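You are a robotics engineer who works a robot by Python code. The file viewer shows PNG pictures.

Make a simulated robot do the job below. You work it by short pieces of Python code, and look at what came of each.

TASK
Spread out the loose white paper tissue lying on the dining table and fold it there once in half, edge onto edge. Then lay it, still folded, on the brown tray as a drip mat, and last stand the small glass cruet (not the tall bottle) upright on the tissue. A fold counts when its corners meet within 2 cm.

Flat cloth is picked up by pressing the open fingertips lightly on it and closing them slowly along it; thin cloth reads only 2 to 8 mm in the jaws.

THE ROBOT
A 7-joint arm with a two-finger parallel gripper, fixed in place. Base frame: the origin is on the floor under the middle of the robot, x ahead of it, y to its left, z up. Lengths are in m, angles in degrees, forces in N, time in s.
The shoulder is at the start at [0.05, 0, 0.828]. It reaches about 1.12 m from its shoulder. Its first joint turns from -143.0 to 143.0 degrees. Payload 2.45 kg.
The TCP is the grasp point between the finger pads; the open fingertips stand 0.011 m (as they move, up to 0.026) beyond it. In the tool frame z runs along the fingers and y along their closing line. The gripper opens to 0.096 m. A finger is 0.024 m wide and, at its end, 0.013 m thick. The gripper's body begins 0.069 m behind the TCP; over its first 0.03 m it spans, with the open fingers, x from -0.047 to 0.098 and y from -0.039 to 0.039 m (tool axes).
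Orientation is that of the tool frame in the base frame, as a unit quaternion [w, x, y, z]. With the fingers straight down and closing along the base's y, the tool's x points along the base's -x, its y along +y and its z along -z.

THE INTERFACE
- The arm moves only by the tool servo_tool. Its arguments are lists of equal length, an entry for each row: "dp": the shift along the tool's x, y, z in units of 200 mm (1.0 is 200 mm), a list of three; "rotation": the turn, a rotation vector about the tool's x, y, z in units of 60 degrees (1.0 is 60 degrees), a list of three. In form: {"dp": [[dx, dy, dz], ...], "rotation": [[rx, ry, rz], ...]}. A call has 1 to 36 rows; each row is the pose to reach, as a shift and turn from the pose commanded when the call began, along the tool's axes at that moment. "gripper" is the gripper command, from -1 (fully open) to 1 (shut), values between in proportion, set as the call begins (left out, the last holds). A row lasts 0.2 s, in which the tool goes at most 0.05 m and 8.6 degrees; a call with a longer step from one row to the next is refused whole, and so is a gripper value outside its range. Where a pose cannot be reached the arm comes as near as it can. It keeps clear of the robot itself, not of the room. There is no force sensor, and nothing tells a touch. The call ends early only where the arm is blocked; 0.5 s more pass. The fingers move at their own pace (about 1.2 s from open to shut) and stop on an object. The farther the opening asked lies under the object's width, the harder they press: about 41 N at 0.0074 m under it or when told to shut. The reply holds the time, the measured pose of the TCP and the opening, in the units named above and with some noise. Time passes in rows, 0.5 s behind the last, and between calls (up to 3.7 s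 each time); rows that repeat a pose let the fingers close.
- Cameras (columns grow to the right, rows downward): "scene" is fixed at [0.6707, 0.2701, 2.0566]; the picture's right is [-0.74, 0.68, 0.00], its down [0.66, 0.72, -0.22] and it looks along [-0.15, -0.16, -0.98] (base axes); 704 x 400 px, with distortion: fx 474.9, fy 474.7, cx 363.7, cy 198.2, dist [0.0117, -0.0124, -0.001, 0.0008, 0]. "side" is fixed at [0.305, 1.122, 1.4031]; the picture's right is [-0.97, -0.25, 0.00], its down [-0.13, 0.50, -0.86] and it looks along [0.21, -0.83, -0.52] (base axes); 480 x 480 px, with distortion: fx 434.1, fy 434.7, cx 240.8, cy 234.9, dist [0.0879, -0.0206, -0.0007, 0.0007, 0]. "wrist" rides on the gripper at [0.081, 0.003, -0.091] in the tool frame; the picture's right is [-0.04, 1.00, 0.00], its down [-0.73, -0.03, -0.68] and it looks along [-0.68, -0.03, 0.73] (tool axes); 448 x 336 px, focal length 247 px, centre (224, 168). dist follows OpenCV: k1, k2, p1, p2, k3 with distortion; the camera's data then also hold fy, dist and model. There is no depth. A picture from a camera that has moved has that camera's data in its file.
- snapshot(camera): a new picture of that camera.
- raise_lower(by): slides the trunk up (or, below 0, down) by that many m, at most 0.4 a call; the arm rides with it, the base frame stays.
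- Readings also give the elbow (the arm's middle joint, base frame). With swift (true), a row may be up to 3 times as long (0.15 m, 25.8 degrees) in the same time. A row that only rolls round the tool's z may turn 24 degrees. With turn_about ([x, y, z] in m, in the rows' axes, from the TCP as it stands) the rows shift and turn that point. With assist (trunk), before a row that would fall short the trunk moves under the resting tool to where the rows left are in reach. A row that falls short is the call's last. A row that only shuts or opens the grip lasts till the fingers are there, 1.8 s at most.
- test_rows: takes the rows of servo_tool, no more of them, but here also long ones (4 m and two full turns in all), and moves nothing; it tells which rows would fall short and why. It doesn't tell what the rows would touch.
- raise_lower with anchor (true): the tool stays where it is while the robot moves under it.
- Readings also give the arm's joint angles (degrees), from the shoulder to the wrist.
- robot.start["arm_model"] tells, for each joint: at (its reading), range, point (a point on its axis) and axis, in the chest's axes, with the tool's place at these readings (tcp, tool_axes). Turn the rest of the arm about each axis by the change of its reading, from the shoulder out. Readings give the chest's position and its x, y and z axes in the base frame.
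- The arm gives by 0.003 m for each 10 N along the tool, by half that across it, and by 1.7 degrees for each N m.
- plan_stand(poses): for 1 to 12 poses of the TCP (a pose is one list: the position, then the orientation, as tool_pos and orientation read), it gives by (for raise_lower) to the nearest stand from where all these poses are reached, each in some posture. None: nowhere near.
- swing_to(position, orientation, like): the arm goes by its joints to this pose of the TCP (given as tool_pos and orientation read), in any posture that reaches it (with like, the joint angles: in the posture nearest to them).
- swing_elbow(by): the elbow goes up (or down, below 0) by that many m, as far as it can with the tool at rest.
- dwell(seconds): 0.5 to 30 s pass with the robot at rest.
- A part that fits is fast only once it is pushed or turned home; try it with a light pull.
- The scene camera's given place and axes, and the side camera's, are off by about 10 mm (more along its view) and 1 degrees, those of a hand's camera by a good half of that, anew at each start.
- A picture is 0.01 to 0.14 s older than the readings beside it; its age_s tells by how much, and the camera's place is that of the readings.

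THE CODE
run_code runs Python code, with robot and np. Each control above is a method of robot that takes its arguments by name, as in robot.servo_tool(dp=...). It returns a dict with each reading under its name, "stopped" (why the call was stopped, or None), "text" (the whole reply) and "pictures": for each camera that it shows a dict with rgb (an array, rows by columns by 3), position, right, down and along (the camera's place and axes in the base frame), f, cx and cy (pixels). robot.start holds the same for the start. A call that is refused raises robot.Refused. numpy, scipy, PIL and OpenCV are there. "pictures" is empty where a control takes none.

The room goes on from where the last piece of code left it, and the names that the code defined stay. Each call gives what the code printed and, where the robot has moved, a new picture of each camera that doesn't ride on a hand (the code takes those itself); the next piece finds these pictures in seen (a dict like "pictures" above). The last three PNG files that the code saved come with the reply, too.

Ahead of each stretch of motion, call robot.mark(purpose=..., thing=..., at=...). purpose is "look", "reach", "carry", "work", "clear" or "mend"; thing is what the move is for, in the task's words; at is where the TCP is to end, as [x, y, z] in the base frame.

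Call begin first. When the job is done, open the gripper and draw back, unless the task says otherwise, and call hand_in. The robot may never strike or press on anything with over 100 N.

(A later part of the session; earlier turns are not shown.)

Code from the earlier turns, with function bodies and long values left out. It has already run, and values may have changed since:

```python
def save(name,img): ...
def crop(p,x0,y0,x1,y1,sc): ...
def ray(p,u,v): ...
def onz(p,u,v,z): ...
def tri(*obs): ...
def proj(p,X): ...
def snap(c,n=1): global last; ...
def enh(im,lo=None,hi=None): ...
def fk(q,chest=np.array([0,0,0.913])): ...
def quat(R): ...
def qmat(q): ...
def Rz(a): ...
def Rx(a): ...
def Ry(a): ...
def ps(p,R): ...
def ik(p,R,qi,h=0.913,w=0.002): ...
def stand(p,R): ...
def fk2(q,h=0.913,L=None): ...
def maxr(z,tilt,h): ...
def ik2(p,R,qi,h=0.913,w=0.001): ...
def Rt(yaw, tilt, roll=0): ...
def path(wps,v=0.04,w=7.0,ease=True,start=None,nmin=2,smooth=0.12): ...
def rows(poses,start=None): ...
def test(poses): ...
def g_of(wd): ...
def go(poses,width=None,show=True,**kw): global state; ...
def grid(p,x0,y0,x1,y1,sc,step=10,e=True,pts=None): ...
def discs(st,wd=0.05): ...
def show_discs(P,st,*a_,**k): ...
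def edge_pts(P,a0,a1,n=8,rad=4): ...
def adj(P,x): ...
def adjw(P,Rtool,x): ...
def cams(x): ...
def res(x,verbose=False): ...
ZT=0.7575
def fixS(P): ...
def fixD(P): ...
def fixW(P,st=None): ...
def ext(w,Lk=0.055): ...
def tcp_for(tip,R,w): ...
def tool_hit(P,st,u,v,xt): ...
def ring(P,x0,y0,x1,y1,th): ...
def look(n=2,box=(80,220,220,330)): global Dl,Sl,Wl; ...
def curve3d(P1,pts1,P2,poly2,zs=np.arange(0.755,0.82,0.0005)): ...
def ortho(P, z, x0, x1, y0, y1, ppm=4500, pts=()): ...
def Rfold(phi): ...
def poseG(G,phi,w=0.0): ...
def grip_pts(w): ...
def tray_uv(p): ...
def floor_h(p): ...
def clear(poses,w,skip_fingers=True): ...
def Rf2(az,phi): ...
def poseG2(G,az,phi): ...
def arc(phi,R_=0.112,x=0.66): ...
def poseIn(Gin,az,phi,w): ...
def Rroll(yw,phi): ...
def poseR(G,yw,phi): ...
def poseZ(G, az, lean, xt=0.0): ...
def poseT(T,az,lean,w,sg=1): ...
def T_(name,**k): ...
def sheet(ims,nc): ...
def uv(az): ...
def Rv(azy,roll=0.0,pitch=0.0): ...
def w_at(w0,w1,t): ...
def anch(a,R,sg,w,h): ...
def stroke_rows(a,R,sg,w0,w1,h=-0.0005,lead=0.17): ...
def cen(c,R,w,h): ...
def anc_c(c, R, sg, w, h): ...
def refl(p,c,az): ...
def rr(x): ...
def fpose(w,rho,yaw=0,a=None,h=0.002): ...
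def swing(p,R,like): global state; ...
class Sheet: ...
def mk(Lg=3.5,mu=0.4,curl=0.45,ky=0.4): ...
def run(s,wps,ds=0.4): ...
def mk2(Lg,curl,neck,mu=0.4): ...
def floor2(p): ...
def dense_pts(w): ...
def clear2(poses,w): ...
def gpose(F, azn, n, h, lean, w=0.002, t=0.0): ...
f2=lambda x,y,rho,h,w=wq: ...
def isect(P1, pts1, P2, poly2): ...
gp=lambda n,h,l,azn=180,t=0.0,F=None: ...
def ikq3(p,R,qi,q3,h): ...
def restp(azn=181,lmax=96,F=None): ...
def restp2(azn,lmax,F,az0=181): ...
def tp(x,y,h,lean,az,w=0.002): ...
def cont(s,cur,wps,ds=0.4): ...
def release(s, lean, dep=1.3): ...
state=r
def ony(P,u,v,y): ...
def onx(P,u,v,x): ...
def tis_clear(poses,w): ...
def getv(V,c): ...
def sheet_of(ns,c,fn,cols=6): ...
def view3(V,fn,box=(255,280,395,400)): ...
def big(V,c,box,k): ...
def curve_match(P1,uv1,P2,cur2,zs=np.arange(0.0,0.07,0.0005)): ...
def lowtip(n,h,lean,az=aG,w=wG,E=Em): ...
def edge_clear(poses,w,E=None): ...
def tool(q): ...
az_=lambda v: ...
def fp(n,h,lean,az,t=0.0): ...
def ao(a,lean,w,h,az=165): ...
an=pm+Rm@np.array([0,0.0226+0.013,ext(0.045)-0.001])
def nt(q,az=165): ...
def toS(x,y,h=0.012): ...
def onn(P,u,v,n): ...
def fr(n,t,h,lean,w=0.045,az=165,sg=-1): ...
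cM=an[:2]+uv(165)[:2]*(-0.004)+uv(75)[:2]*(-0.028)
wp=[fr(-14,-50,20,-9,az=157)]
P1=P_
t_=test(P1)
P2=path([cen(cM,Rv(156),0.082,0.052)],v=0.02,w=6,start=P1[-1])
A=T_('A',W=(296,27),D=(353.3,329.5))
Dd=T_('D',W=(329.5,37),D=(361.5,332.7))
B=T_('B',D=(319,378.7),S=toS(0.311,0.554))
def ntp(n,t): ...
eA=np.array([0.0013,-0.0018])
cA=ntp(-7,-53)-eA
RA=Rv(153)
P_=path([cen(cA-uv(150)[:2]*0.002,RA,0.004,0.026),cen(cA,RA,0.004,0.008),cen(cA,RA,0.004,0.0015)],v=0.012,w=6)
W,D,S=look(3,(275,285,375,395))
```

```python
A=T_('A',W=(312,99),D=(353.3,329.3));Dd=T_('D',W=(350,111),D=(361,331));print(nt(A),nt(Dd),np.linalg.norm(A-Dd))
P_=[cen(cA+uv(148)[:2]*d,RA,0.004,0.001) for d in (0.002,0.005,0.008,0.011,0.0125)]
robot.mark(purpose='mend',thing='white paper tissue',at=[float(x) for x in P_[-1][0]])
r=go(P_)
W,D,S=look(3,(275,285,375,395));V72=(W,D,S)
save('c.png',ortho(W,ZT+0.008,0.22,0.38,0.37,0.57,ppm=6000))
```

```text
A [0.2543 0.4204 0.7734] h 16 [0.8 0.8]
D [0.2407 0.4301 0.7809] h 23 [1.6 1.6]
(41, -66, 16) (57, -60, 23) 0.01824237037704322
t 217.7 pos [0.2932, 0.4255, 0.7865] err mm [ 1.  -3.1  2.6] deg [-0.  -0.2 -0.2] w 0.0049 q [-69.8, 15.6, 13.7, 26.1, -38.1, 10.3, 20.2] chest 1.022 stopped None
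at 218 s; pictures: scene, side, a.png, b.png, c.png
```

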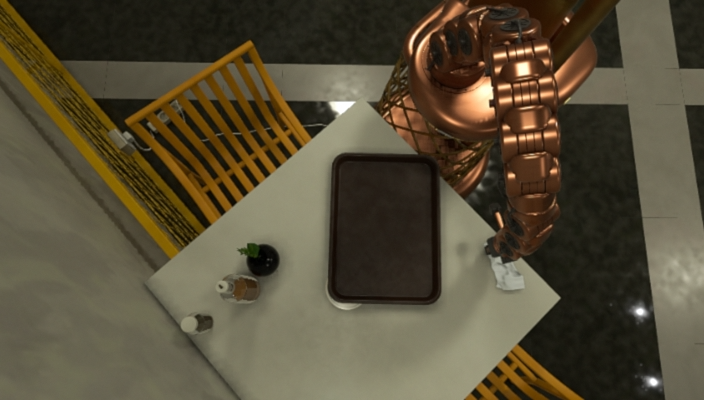

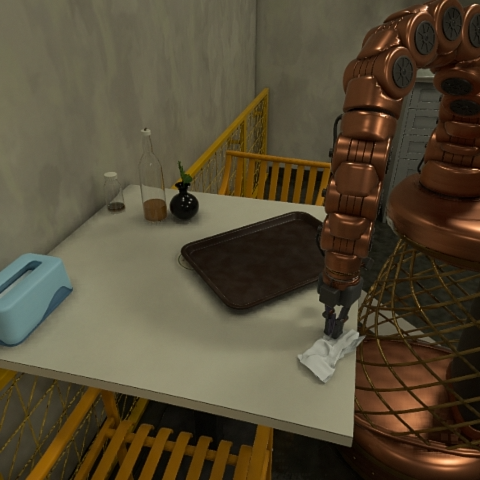

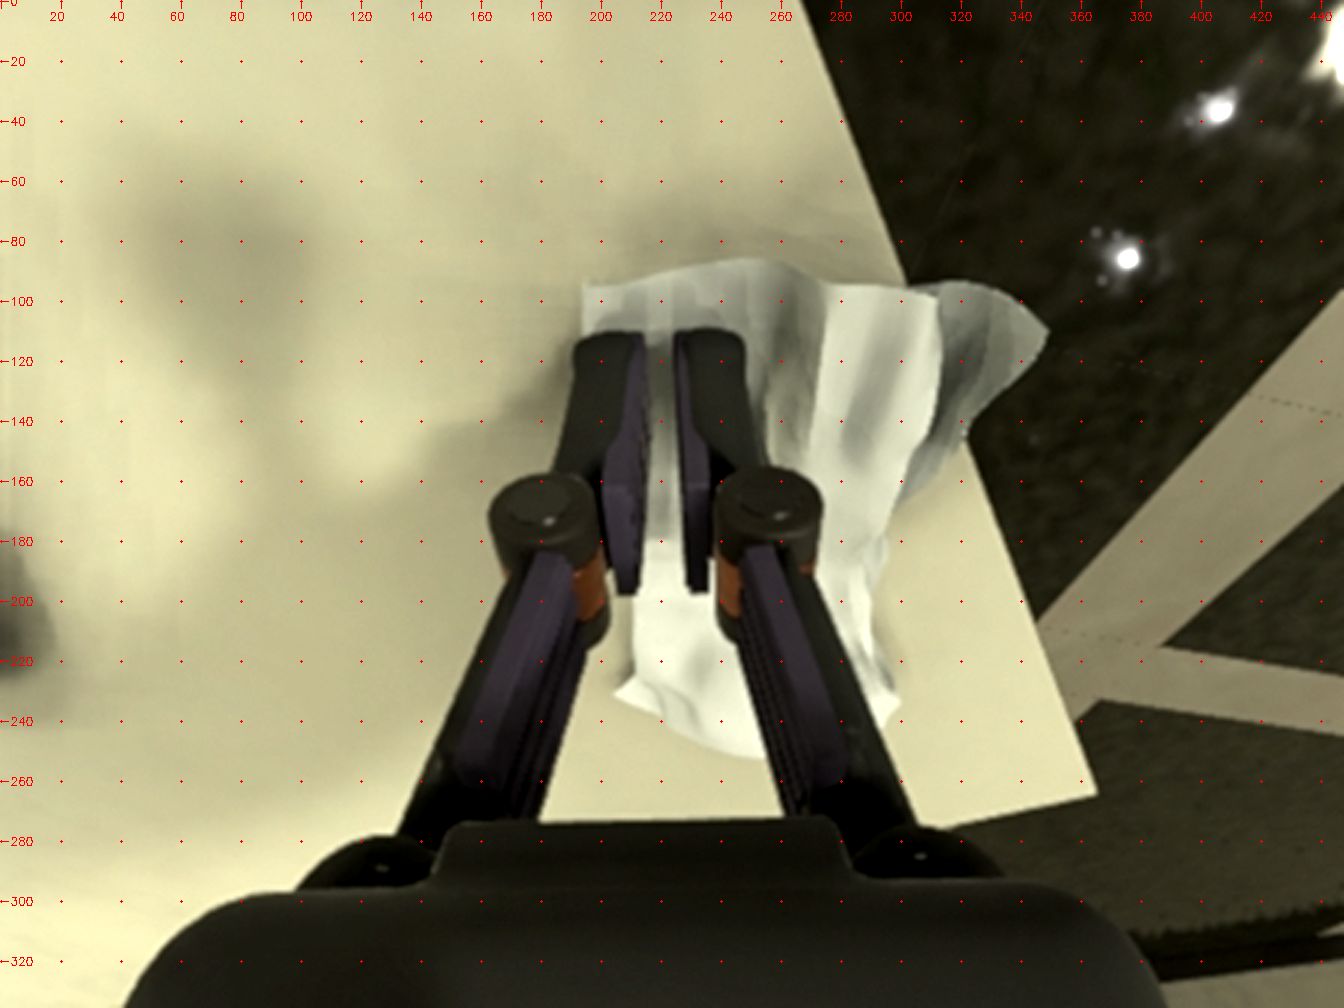

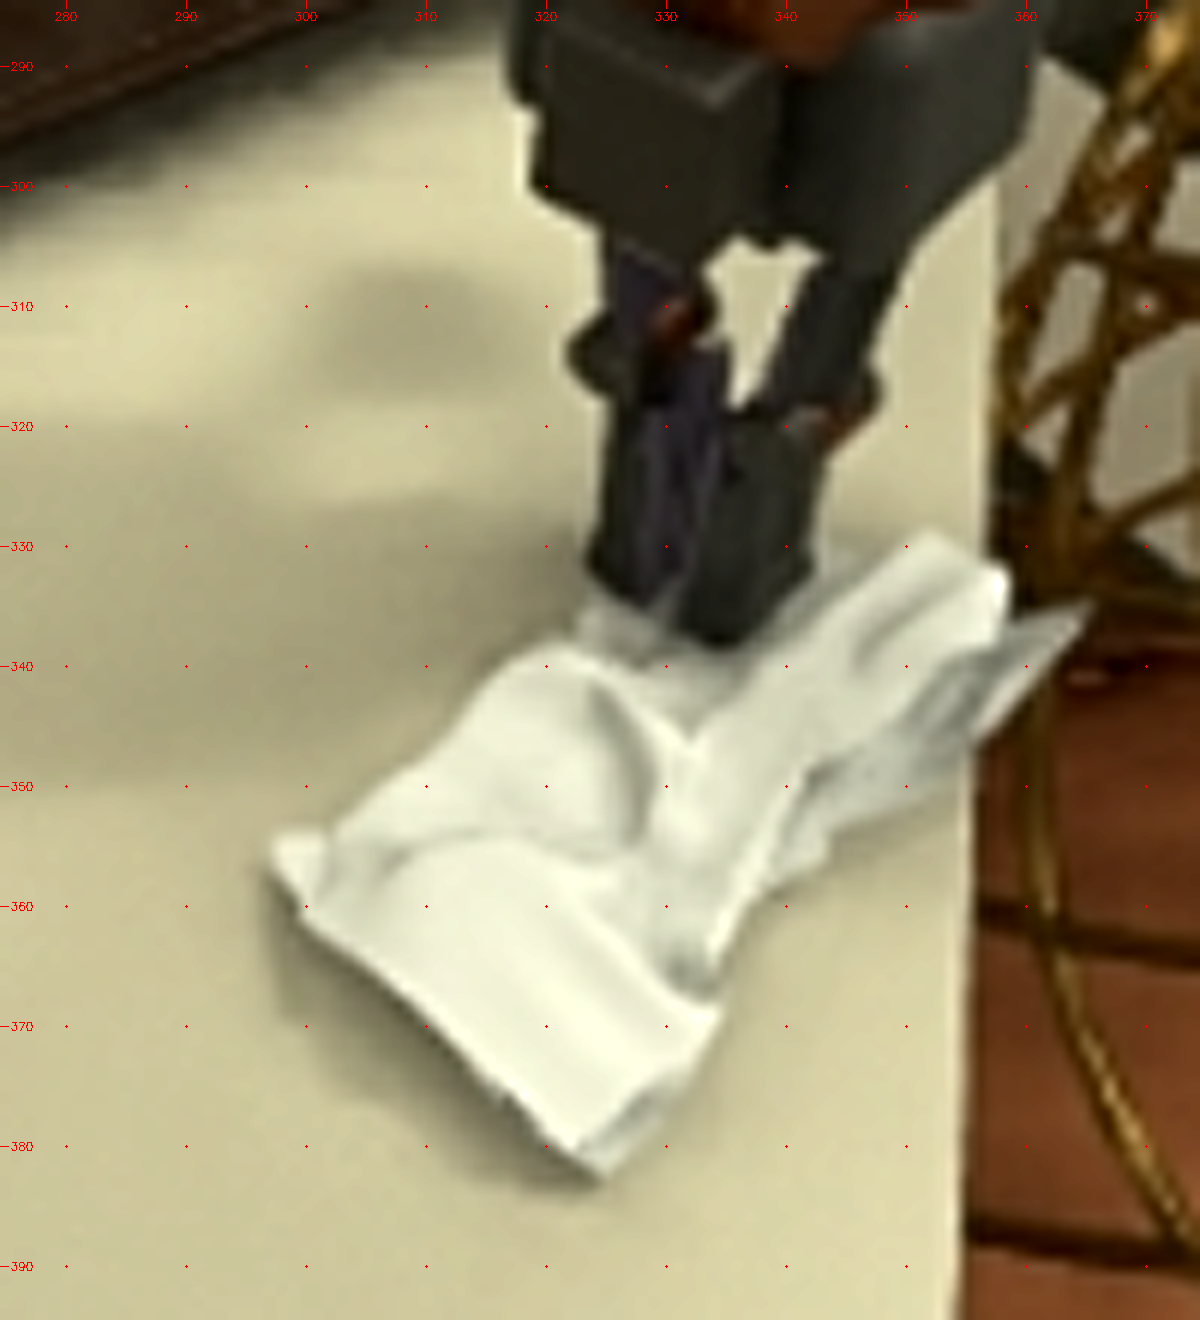

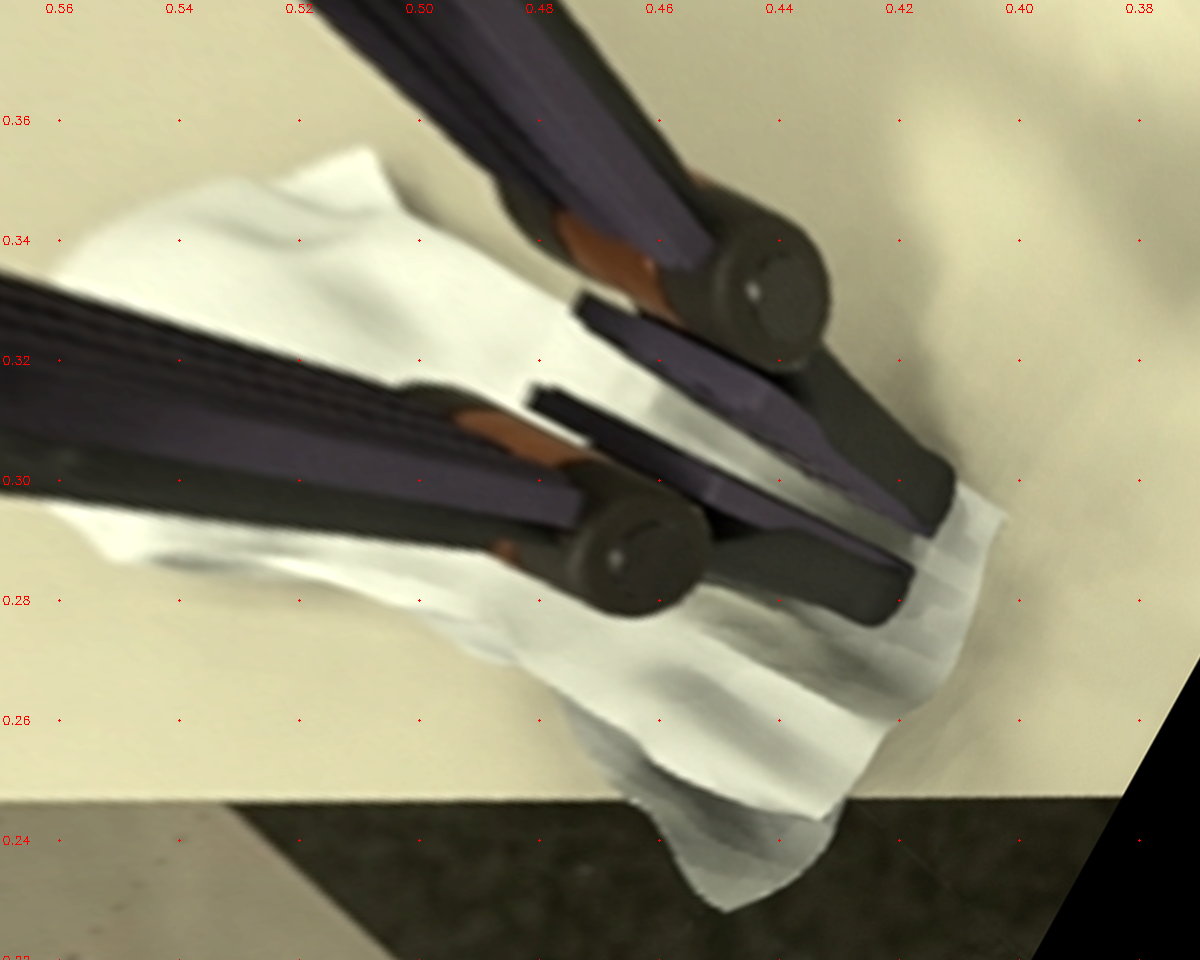

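```python
c0=cA+uv(148)[:2]*0.0125;sh=np.array([0.036,-0.002]);c1=c0+sh
Dexp=Dd[:2]+uv(148)[:2]*0.0135+sh;print(Dexp)
P_=path([cen(c1,RA,0.004,0.001)],v=0.012,w=6)
def dtip(c,h,lean=15,az=150,w=0.004):
    R=Rv(az,-lean);return (np.array([c[0],c[1],ZT+h])-R@np.array([0,w/2+0.007,ext(w)]),R)
P_+=path([cen(c1+uv(150)[:2]*0.003,RA,0.004,0.024),dtip(Dexp-uv(150)[:2]*0.02,0.040,10),dtip(Dexp+uv(150)[:2]*0.004+uv(60)[:2]*0.004-eA,0.036)],v=0.018,w=6,start=P_[-1])
print(len(P_),test(P_),clear2(P_,0.004))
robot.mark(purpose='mend',thing='white paper tissue',at=[float(x) for x in P_[-1][0]])
r=go(P_)
W,D,S=look(3,(265,285,365,395));V73=(W,D,S)
save('c.png',ortho(W,ZT+0.008,0.23,0.39,0.37,0.57,ppm=6000))
```

```text
[0.2653 0.4352]
14 every row is in reach [3, 3, 3, 3, 3, 3, 9, 21, 31, 38, 41, 40, 38, 36]
t 221.2 pos [0.2647, 0.439, 0.8214] err mm [ 0.4 -2.4  1.1] deg [ 0.  -0.2 -0.1] w 0.0049 q [-74.2, 15.1, 2.3, 26.0, -30.8, 12.6, 36.8] chest 1.022 stopped None
at 221 s; pictures: scene, side, a.png, b.png, c.png
```

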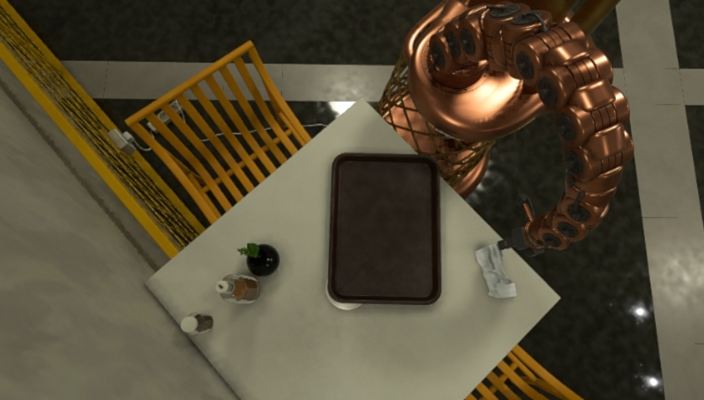

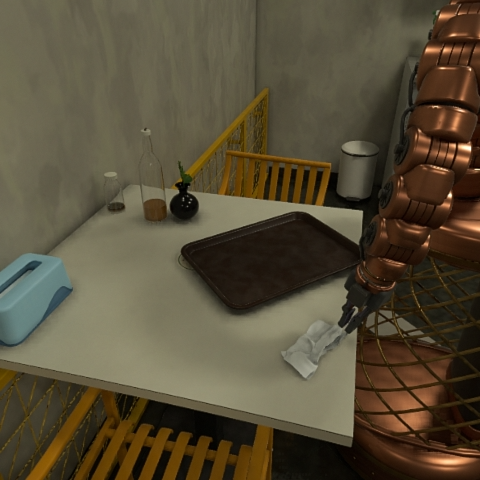

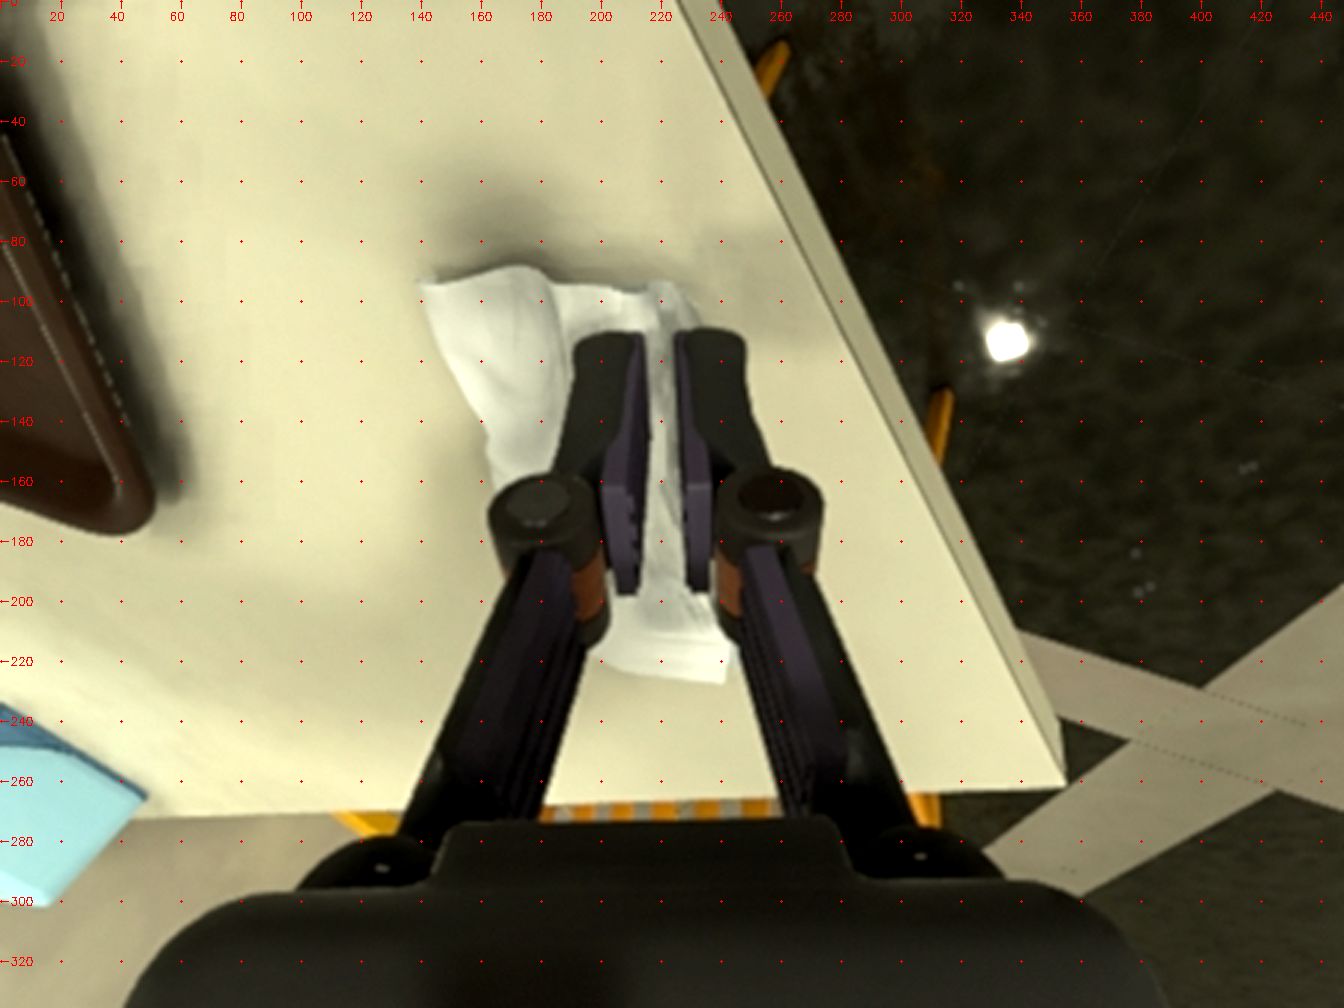

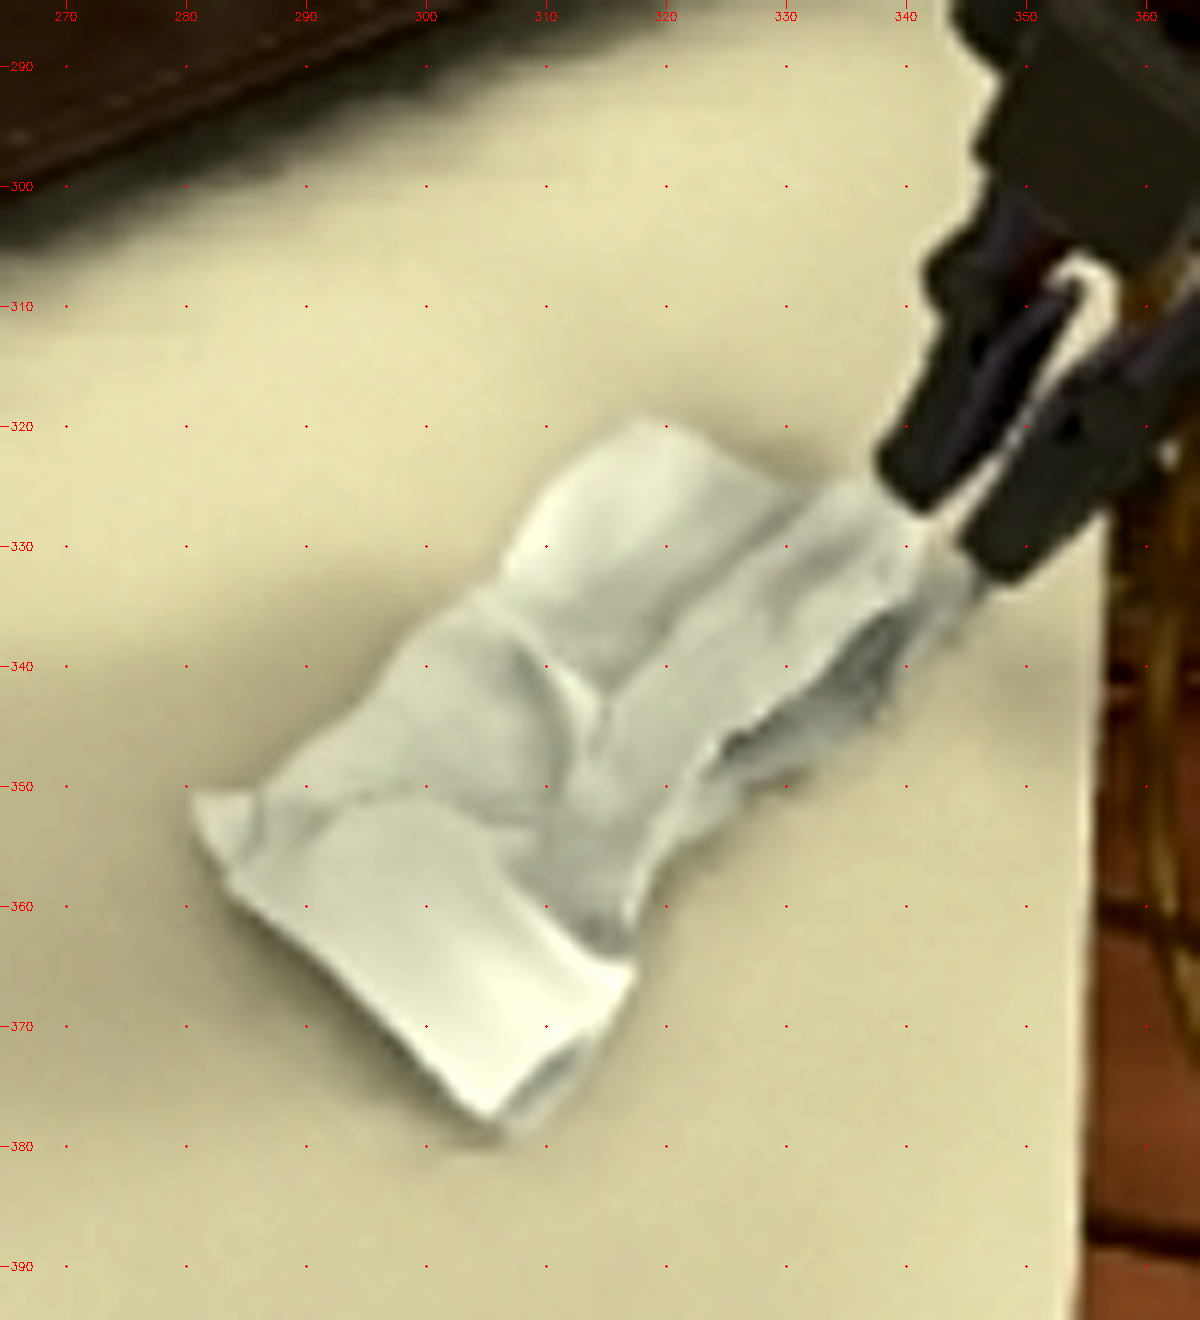

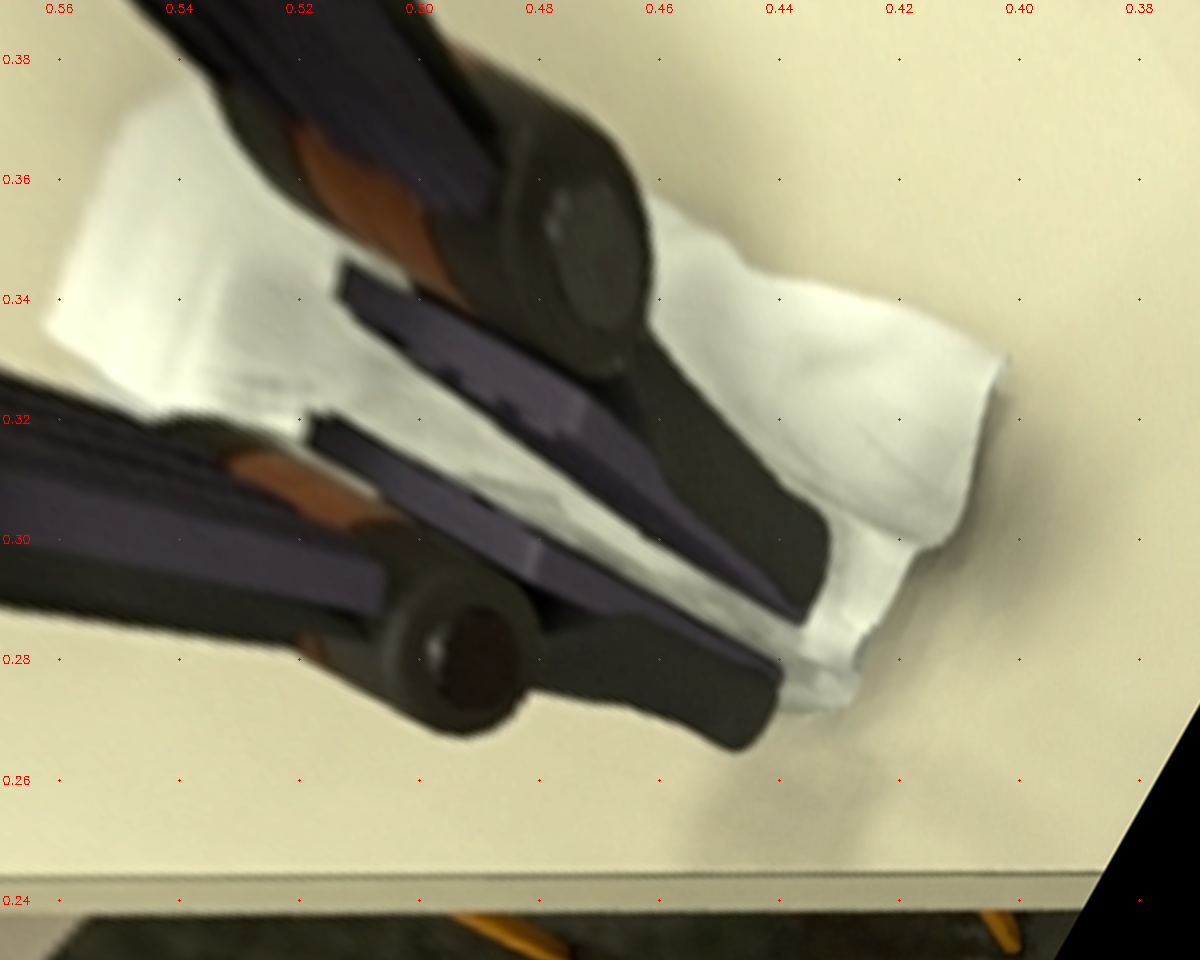

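```python
A=T_('A',W=(214,97),D=(341.5,329))
A70=np.array([0.2541,0.4204,0.7728]);D70=np.array([0.2392,0.4312,0.7777]);De=D70+np.r_[(A-A70)[:2],0];print(De,proj(S,De),proj(D,De),proj(W,De))
pm=np.array(state['tool_pos']);Rm=qmat(state['orientation']);f_=pm+Rm@np.array([0,0.009,ext(0.004)]);print('face',f_,(De-f_)[:2]@uv(150)[:2],(De-f_)[:2]@uv(60)[:2],(De-f_)[2])
save('a.png',grid(S,465,230,525,305,15,step=5))
```

```text
A [0.2761 0.4257 0.773 ] h 16 [0.5 0.5]
[0.2612 0.4365 0.7777] [[502.6651 243.1789]] [[349.3063 332.4647]] [[240.1914 106.4087]]
face [0.263  0.4401 0.7945] -0.00021245734141622246 -0.003955588527003613 -0.01684336882993165
at 221 s; pictures: a.png
```

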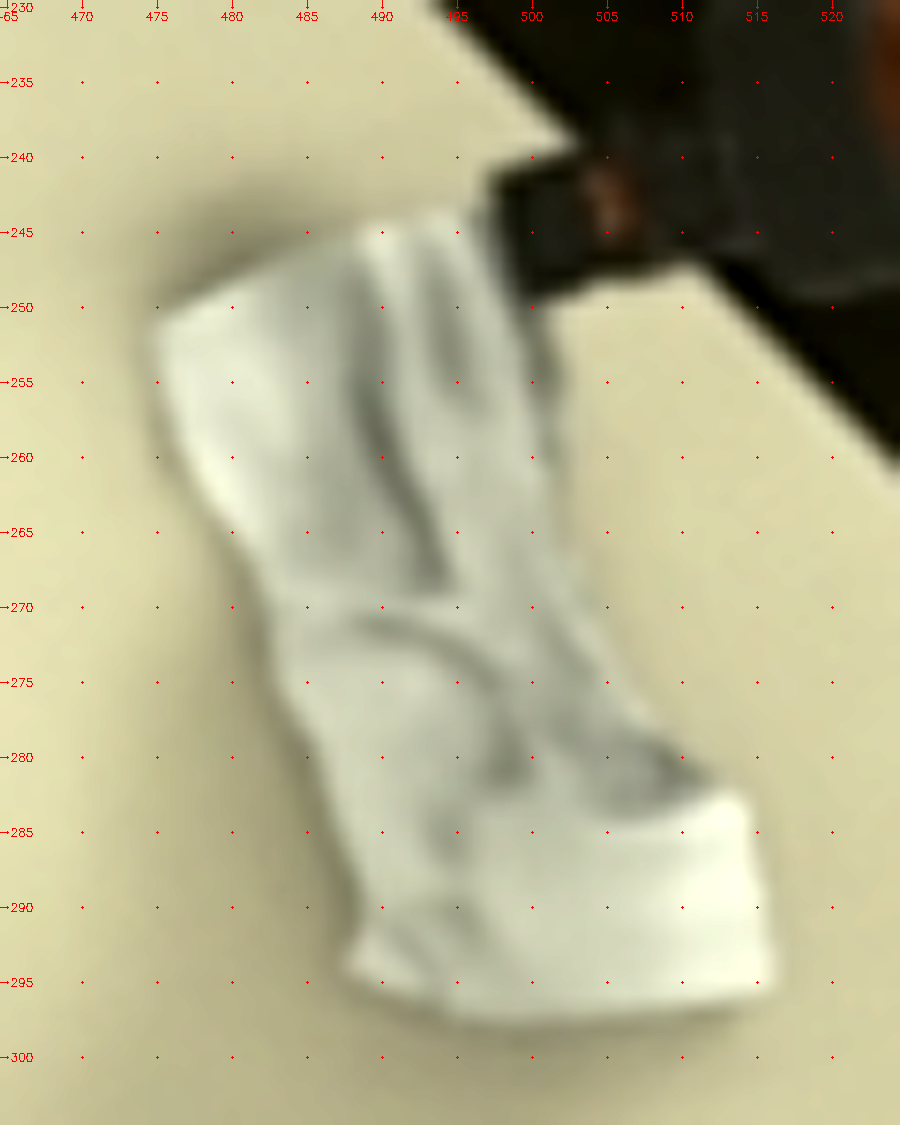

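```python
cD=Dexp+uv(150)[:2]*0.004+uv(60)[:2]*0.004-eA
dd=lambda n,t,h:dtip(cD+uv(150)[:2]*n/1000+uv(60)[:2]*t/1000,h/1000)
P_=[dd(0,0,31),dd(0,0,24),dd(-3.5,-0.5,19),dd(-7.5,-1.5,14.5),dd(-11.5,-2.5,10),dd(-14,-3,6.5),dd(-14.5,-3,4.5)]
print(test(P_),clear2(P_,0.004))
robot.mark(purpose='mend',thing='white paper tissue',at=[float(x) for x in P_[-1][0]])
r=go(P_)
W,D,S=look(3,(265,285,365,395));V74=(W,D,S)
save('a.png',grid(W,120,40,280,200,8,step=10))
```

```text
every row is in reach [31, 24, 19, 15, 10, 7, 5]
t 223.0 pos [0.2768, 0.4302, 0.7893] err mm [ 1.4 -1.4  0.5] deg [-0.1 -0.2 -0.1] w 0.0049 q [-71.6, 16.3, 0.9, 26.3, -31.1, 10.9, 37.6] chest 1.022 stopped None
at 223 s; pictures: scene, side, b.png, a.png
```

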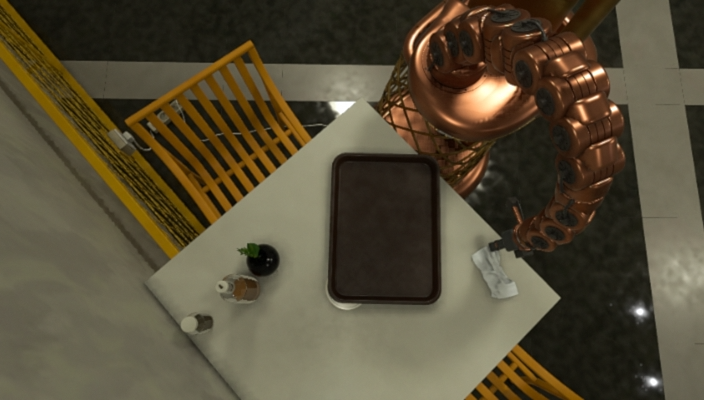

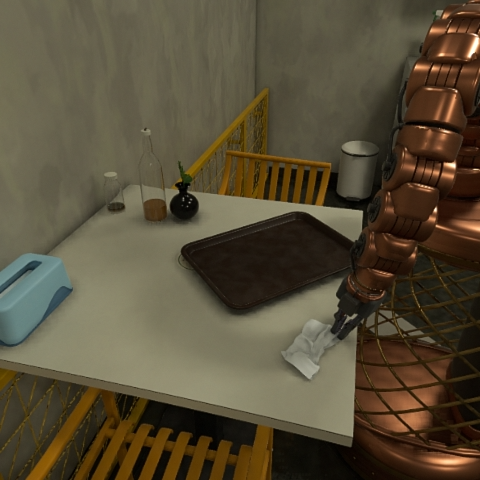

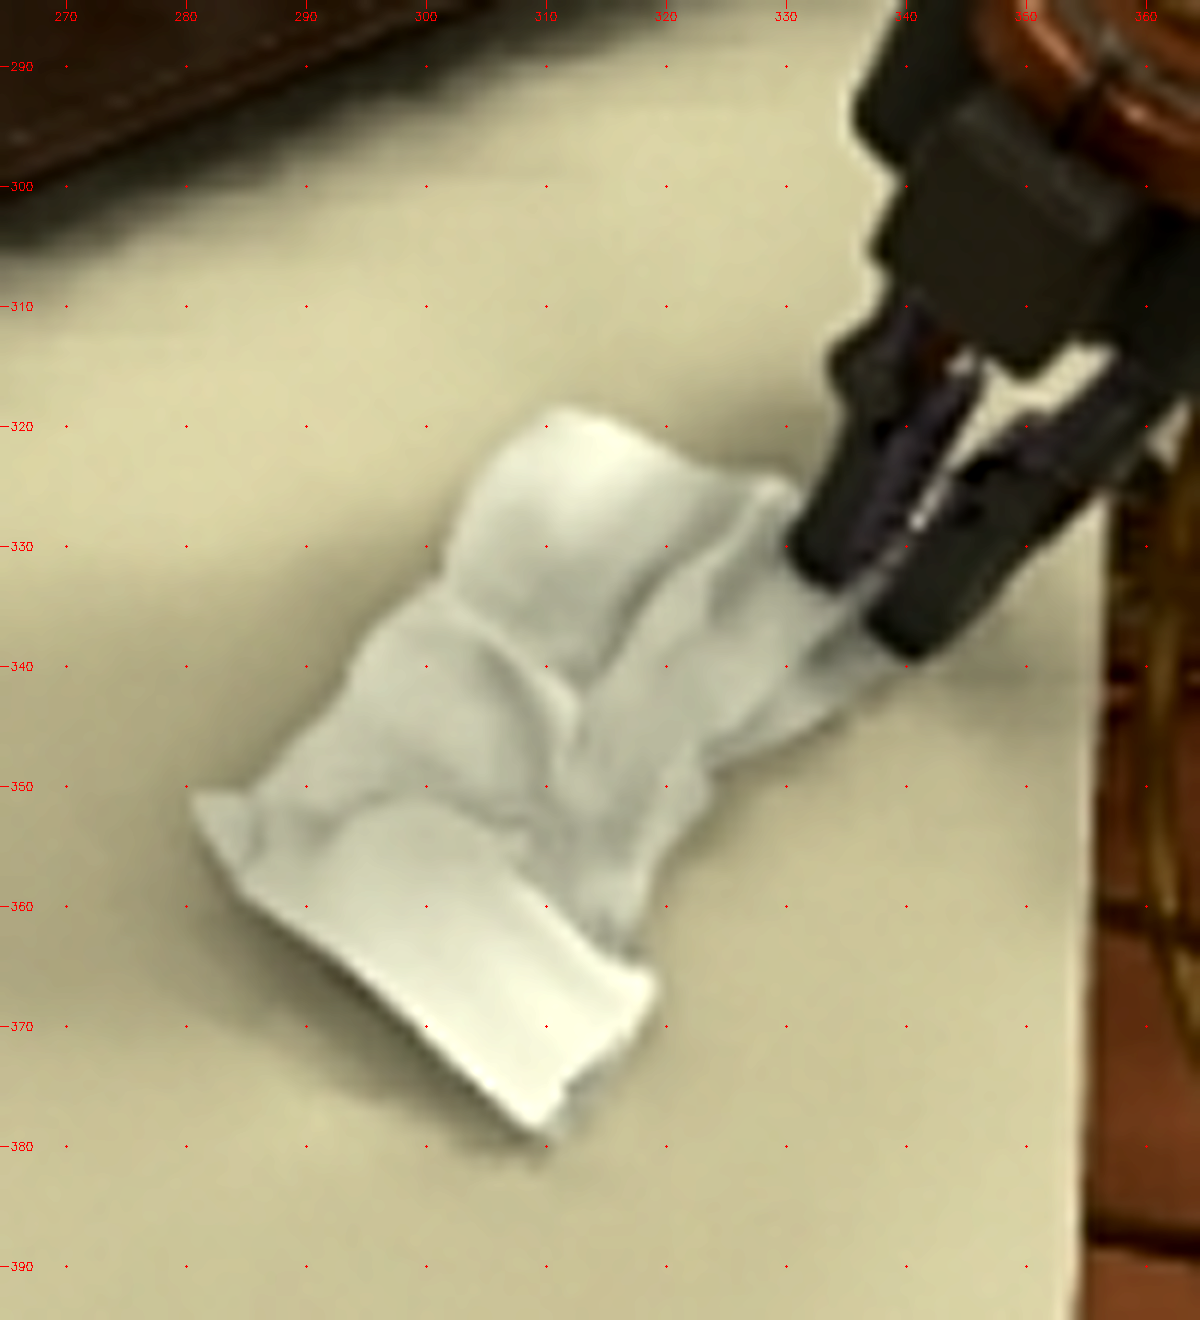

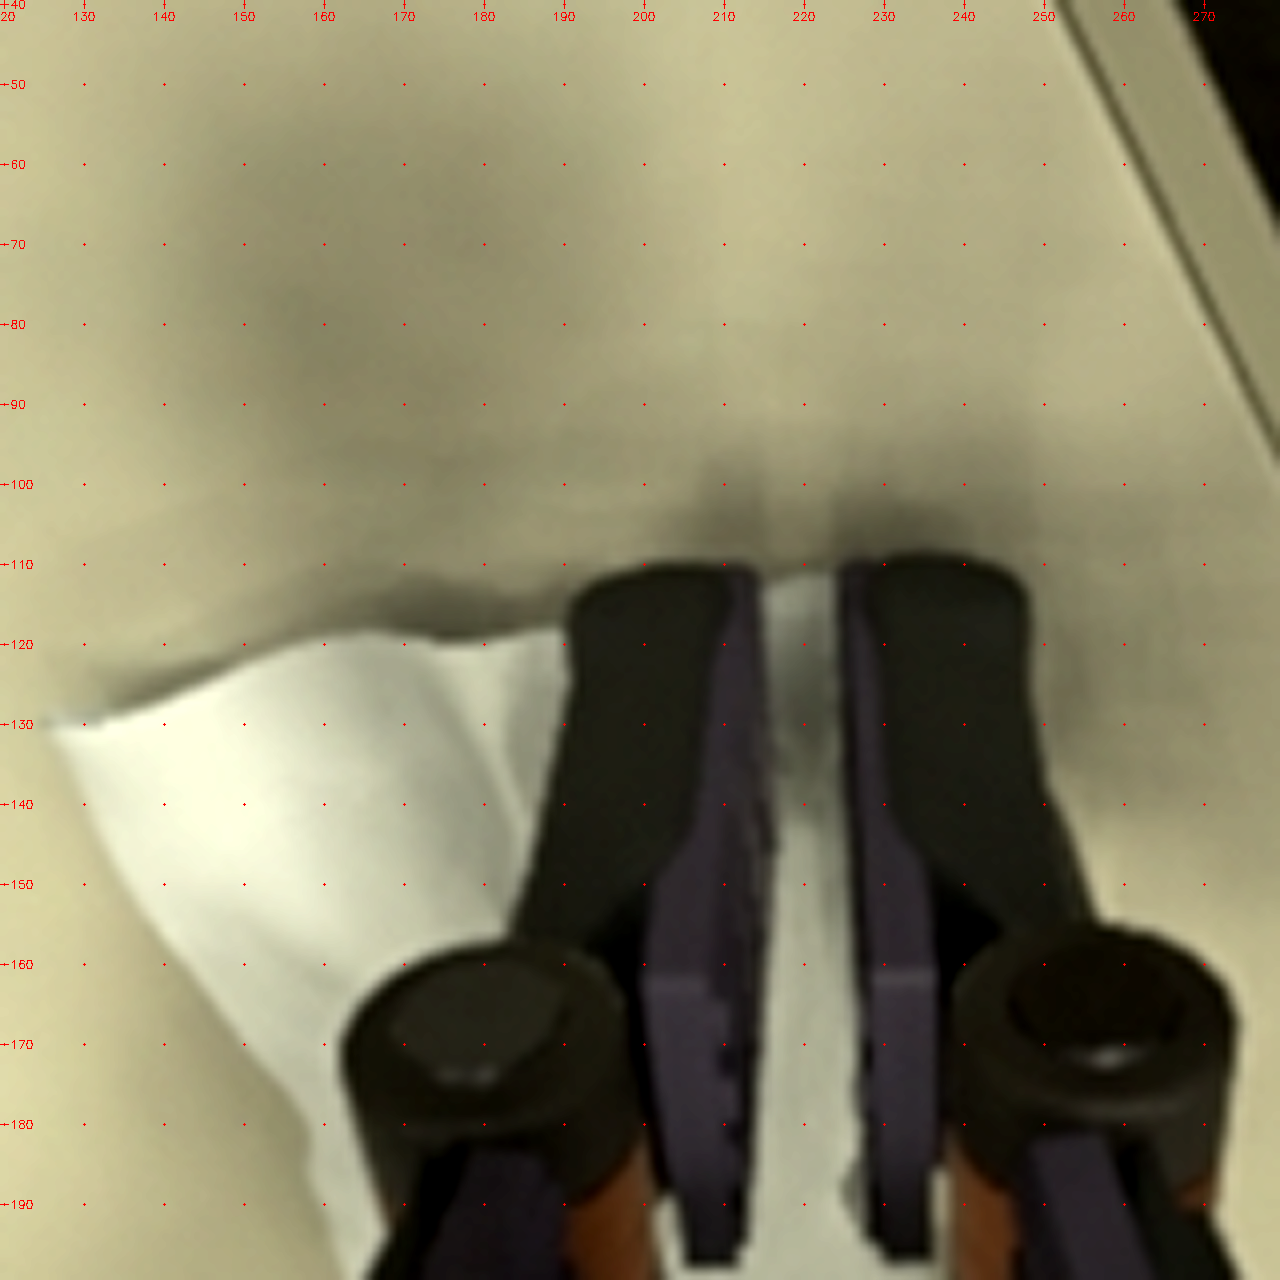

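```python
P_=path([dd(-14,-3,24),cen((0.322,0.440),Rv(158),0.045,0.045)],v=0.016,w=6);print(len(P_),test(P_),clear2(P_,0.004))
robot.mark(purpose='clear',thing='white paper tissue',at=[float(x) for x in P_[-1][0]])
r=go(P_)
W,D,S=look(3,(265,285,365,395));V75=(W,D,S)
save('c.png',ortho(W,ZT+0.008,0.25,0.41,0.37,0.57,ppm=6000))
```

```text
7 every row is in reach [11, 21, 30, 37, 43, 46, 46]
t 225.3 pos [0.3223, 0.4397, 0.8288] err mm [ 0.3 -0.3  1.7] deg [-0.1  0.1 -0.2] w 0.0049 q [-72.7, 14.6, 18.2, 23.9, -39.9, 13.9, 9.8] chest 1.0231 stopped None
at 225 s; pictures: scene, side, a.png, b.png, c.png
```

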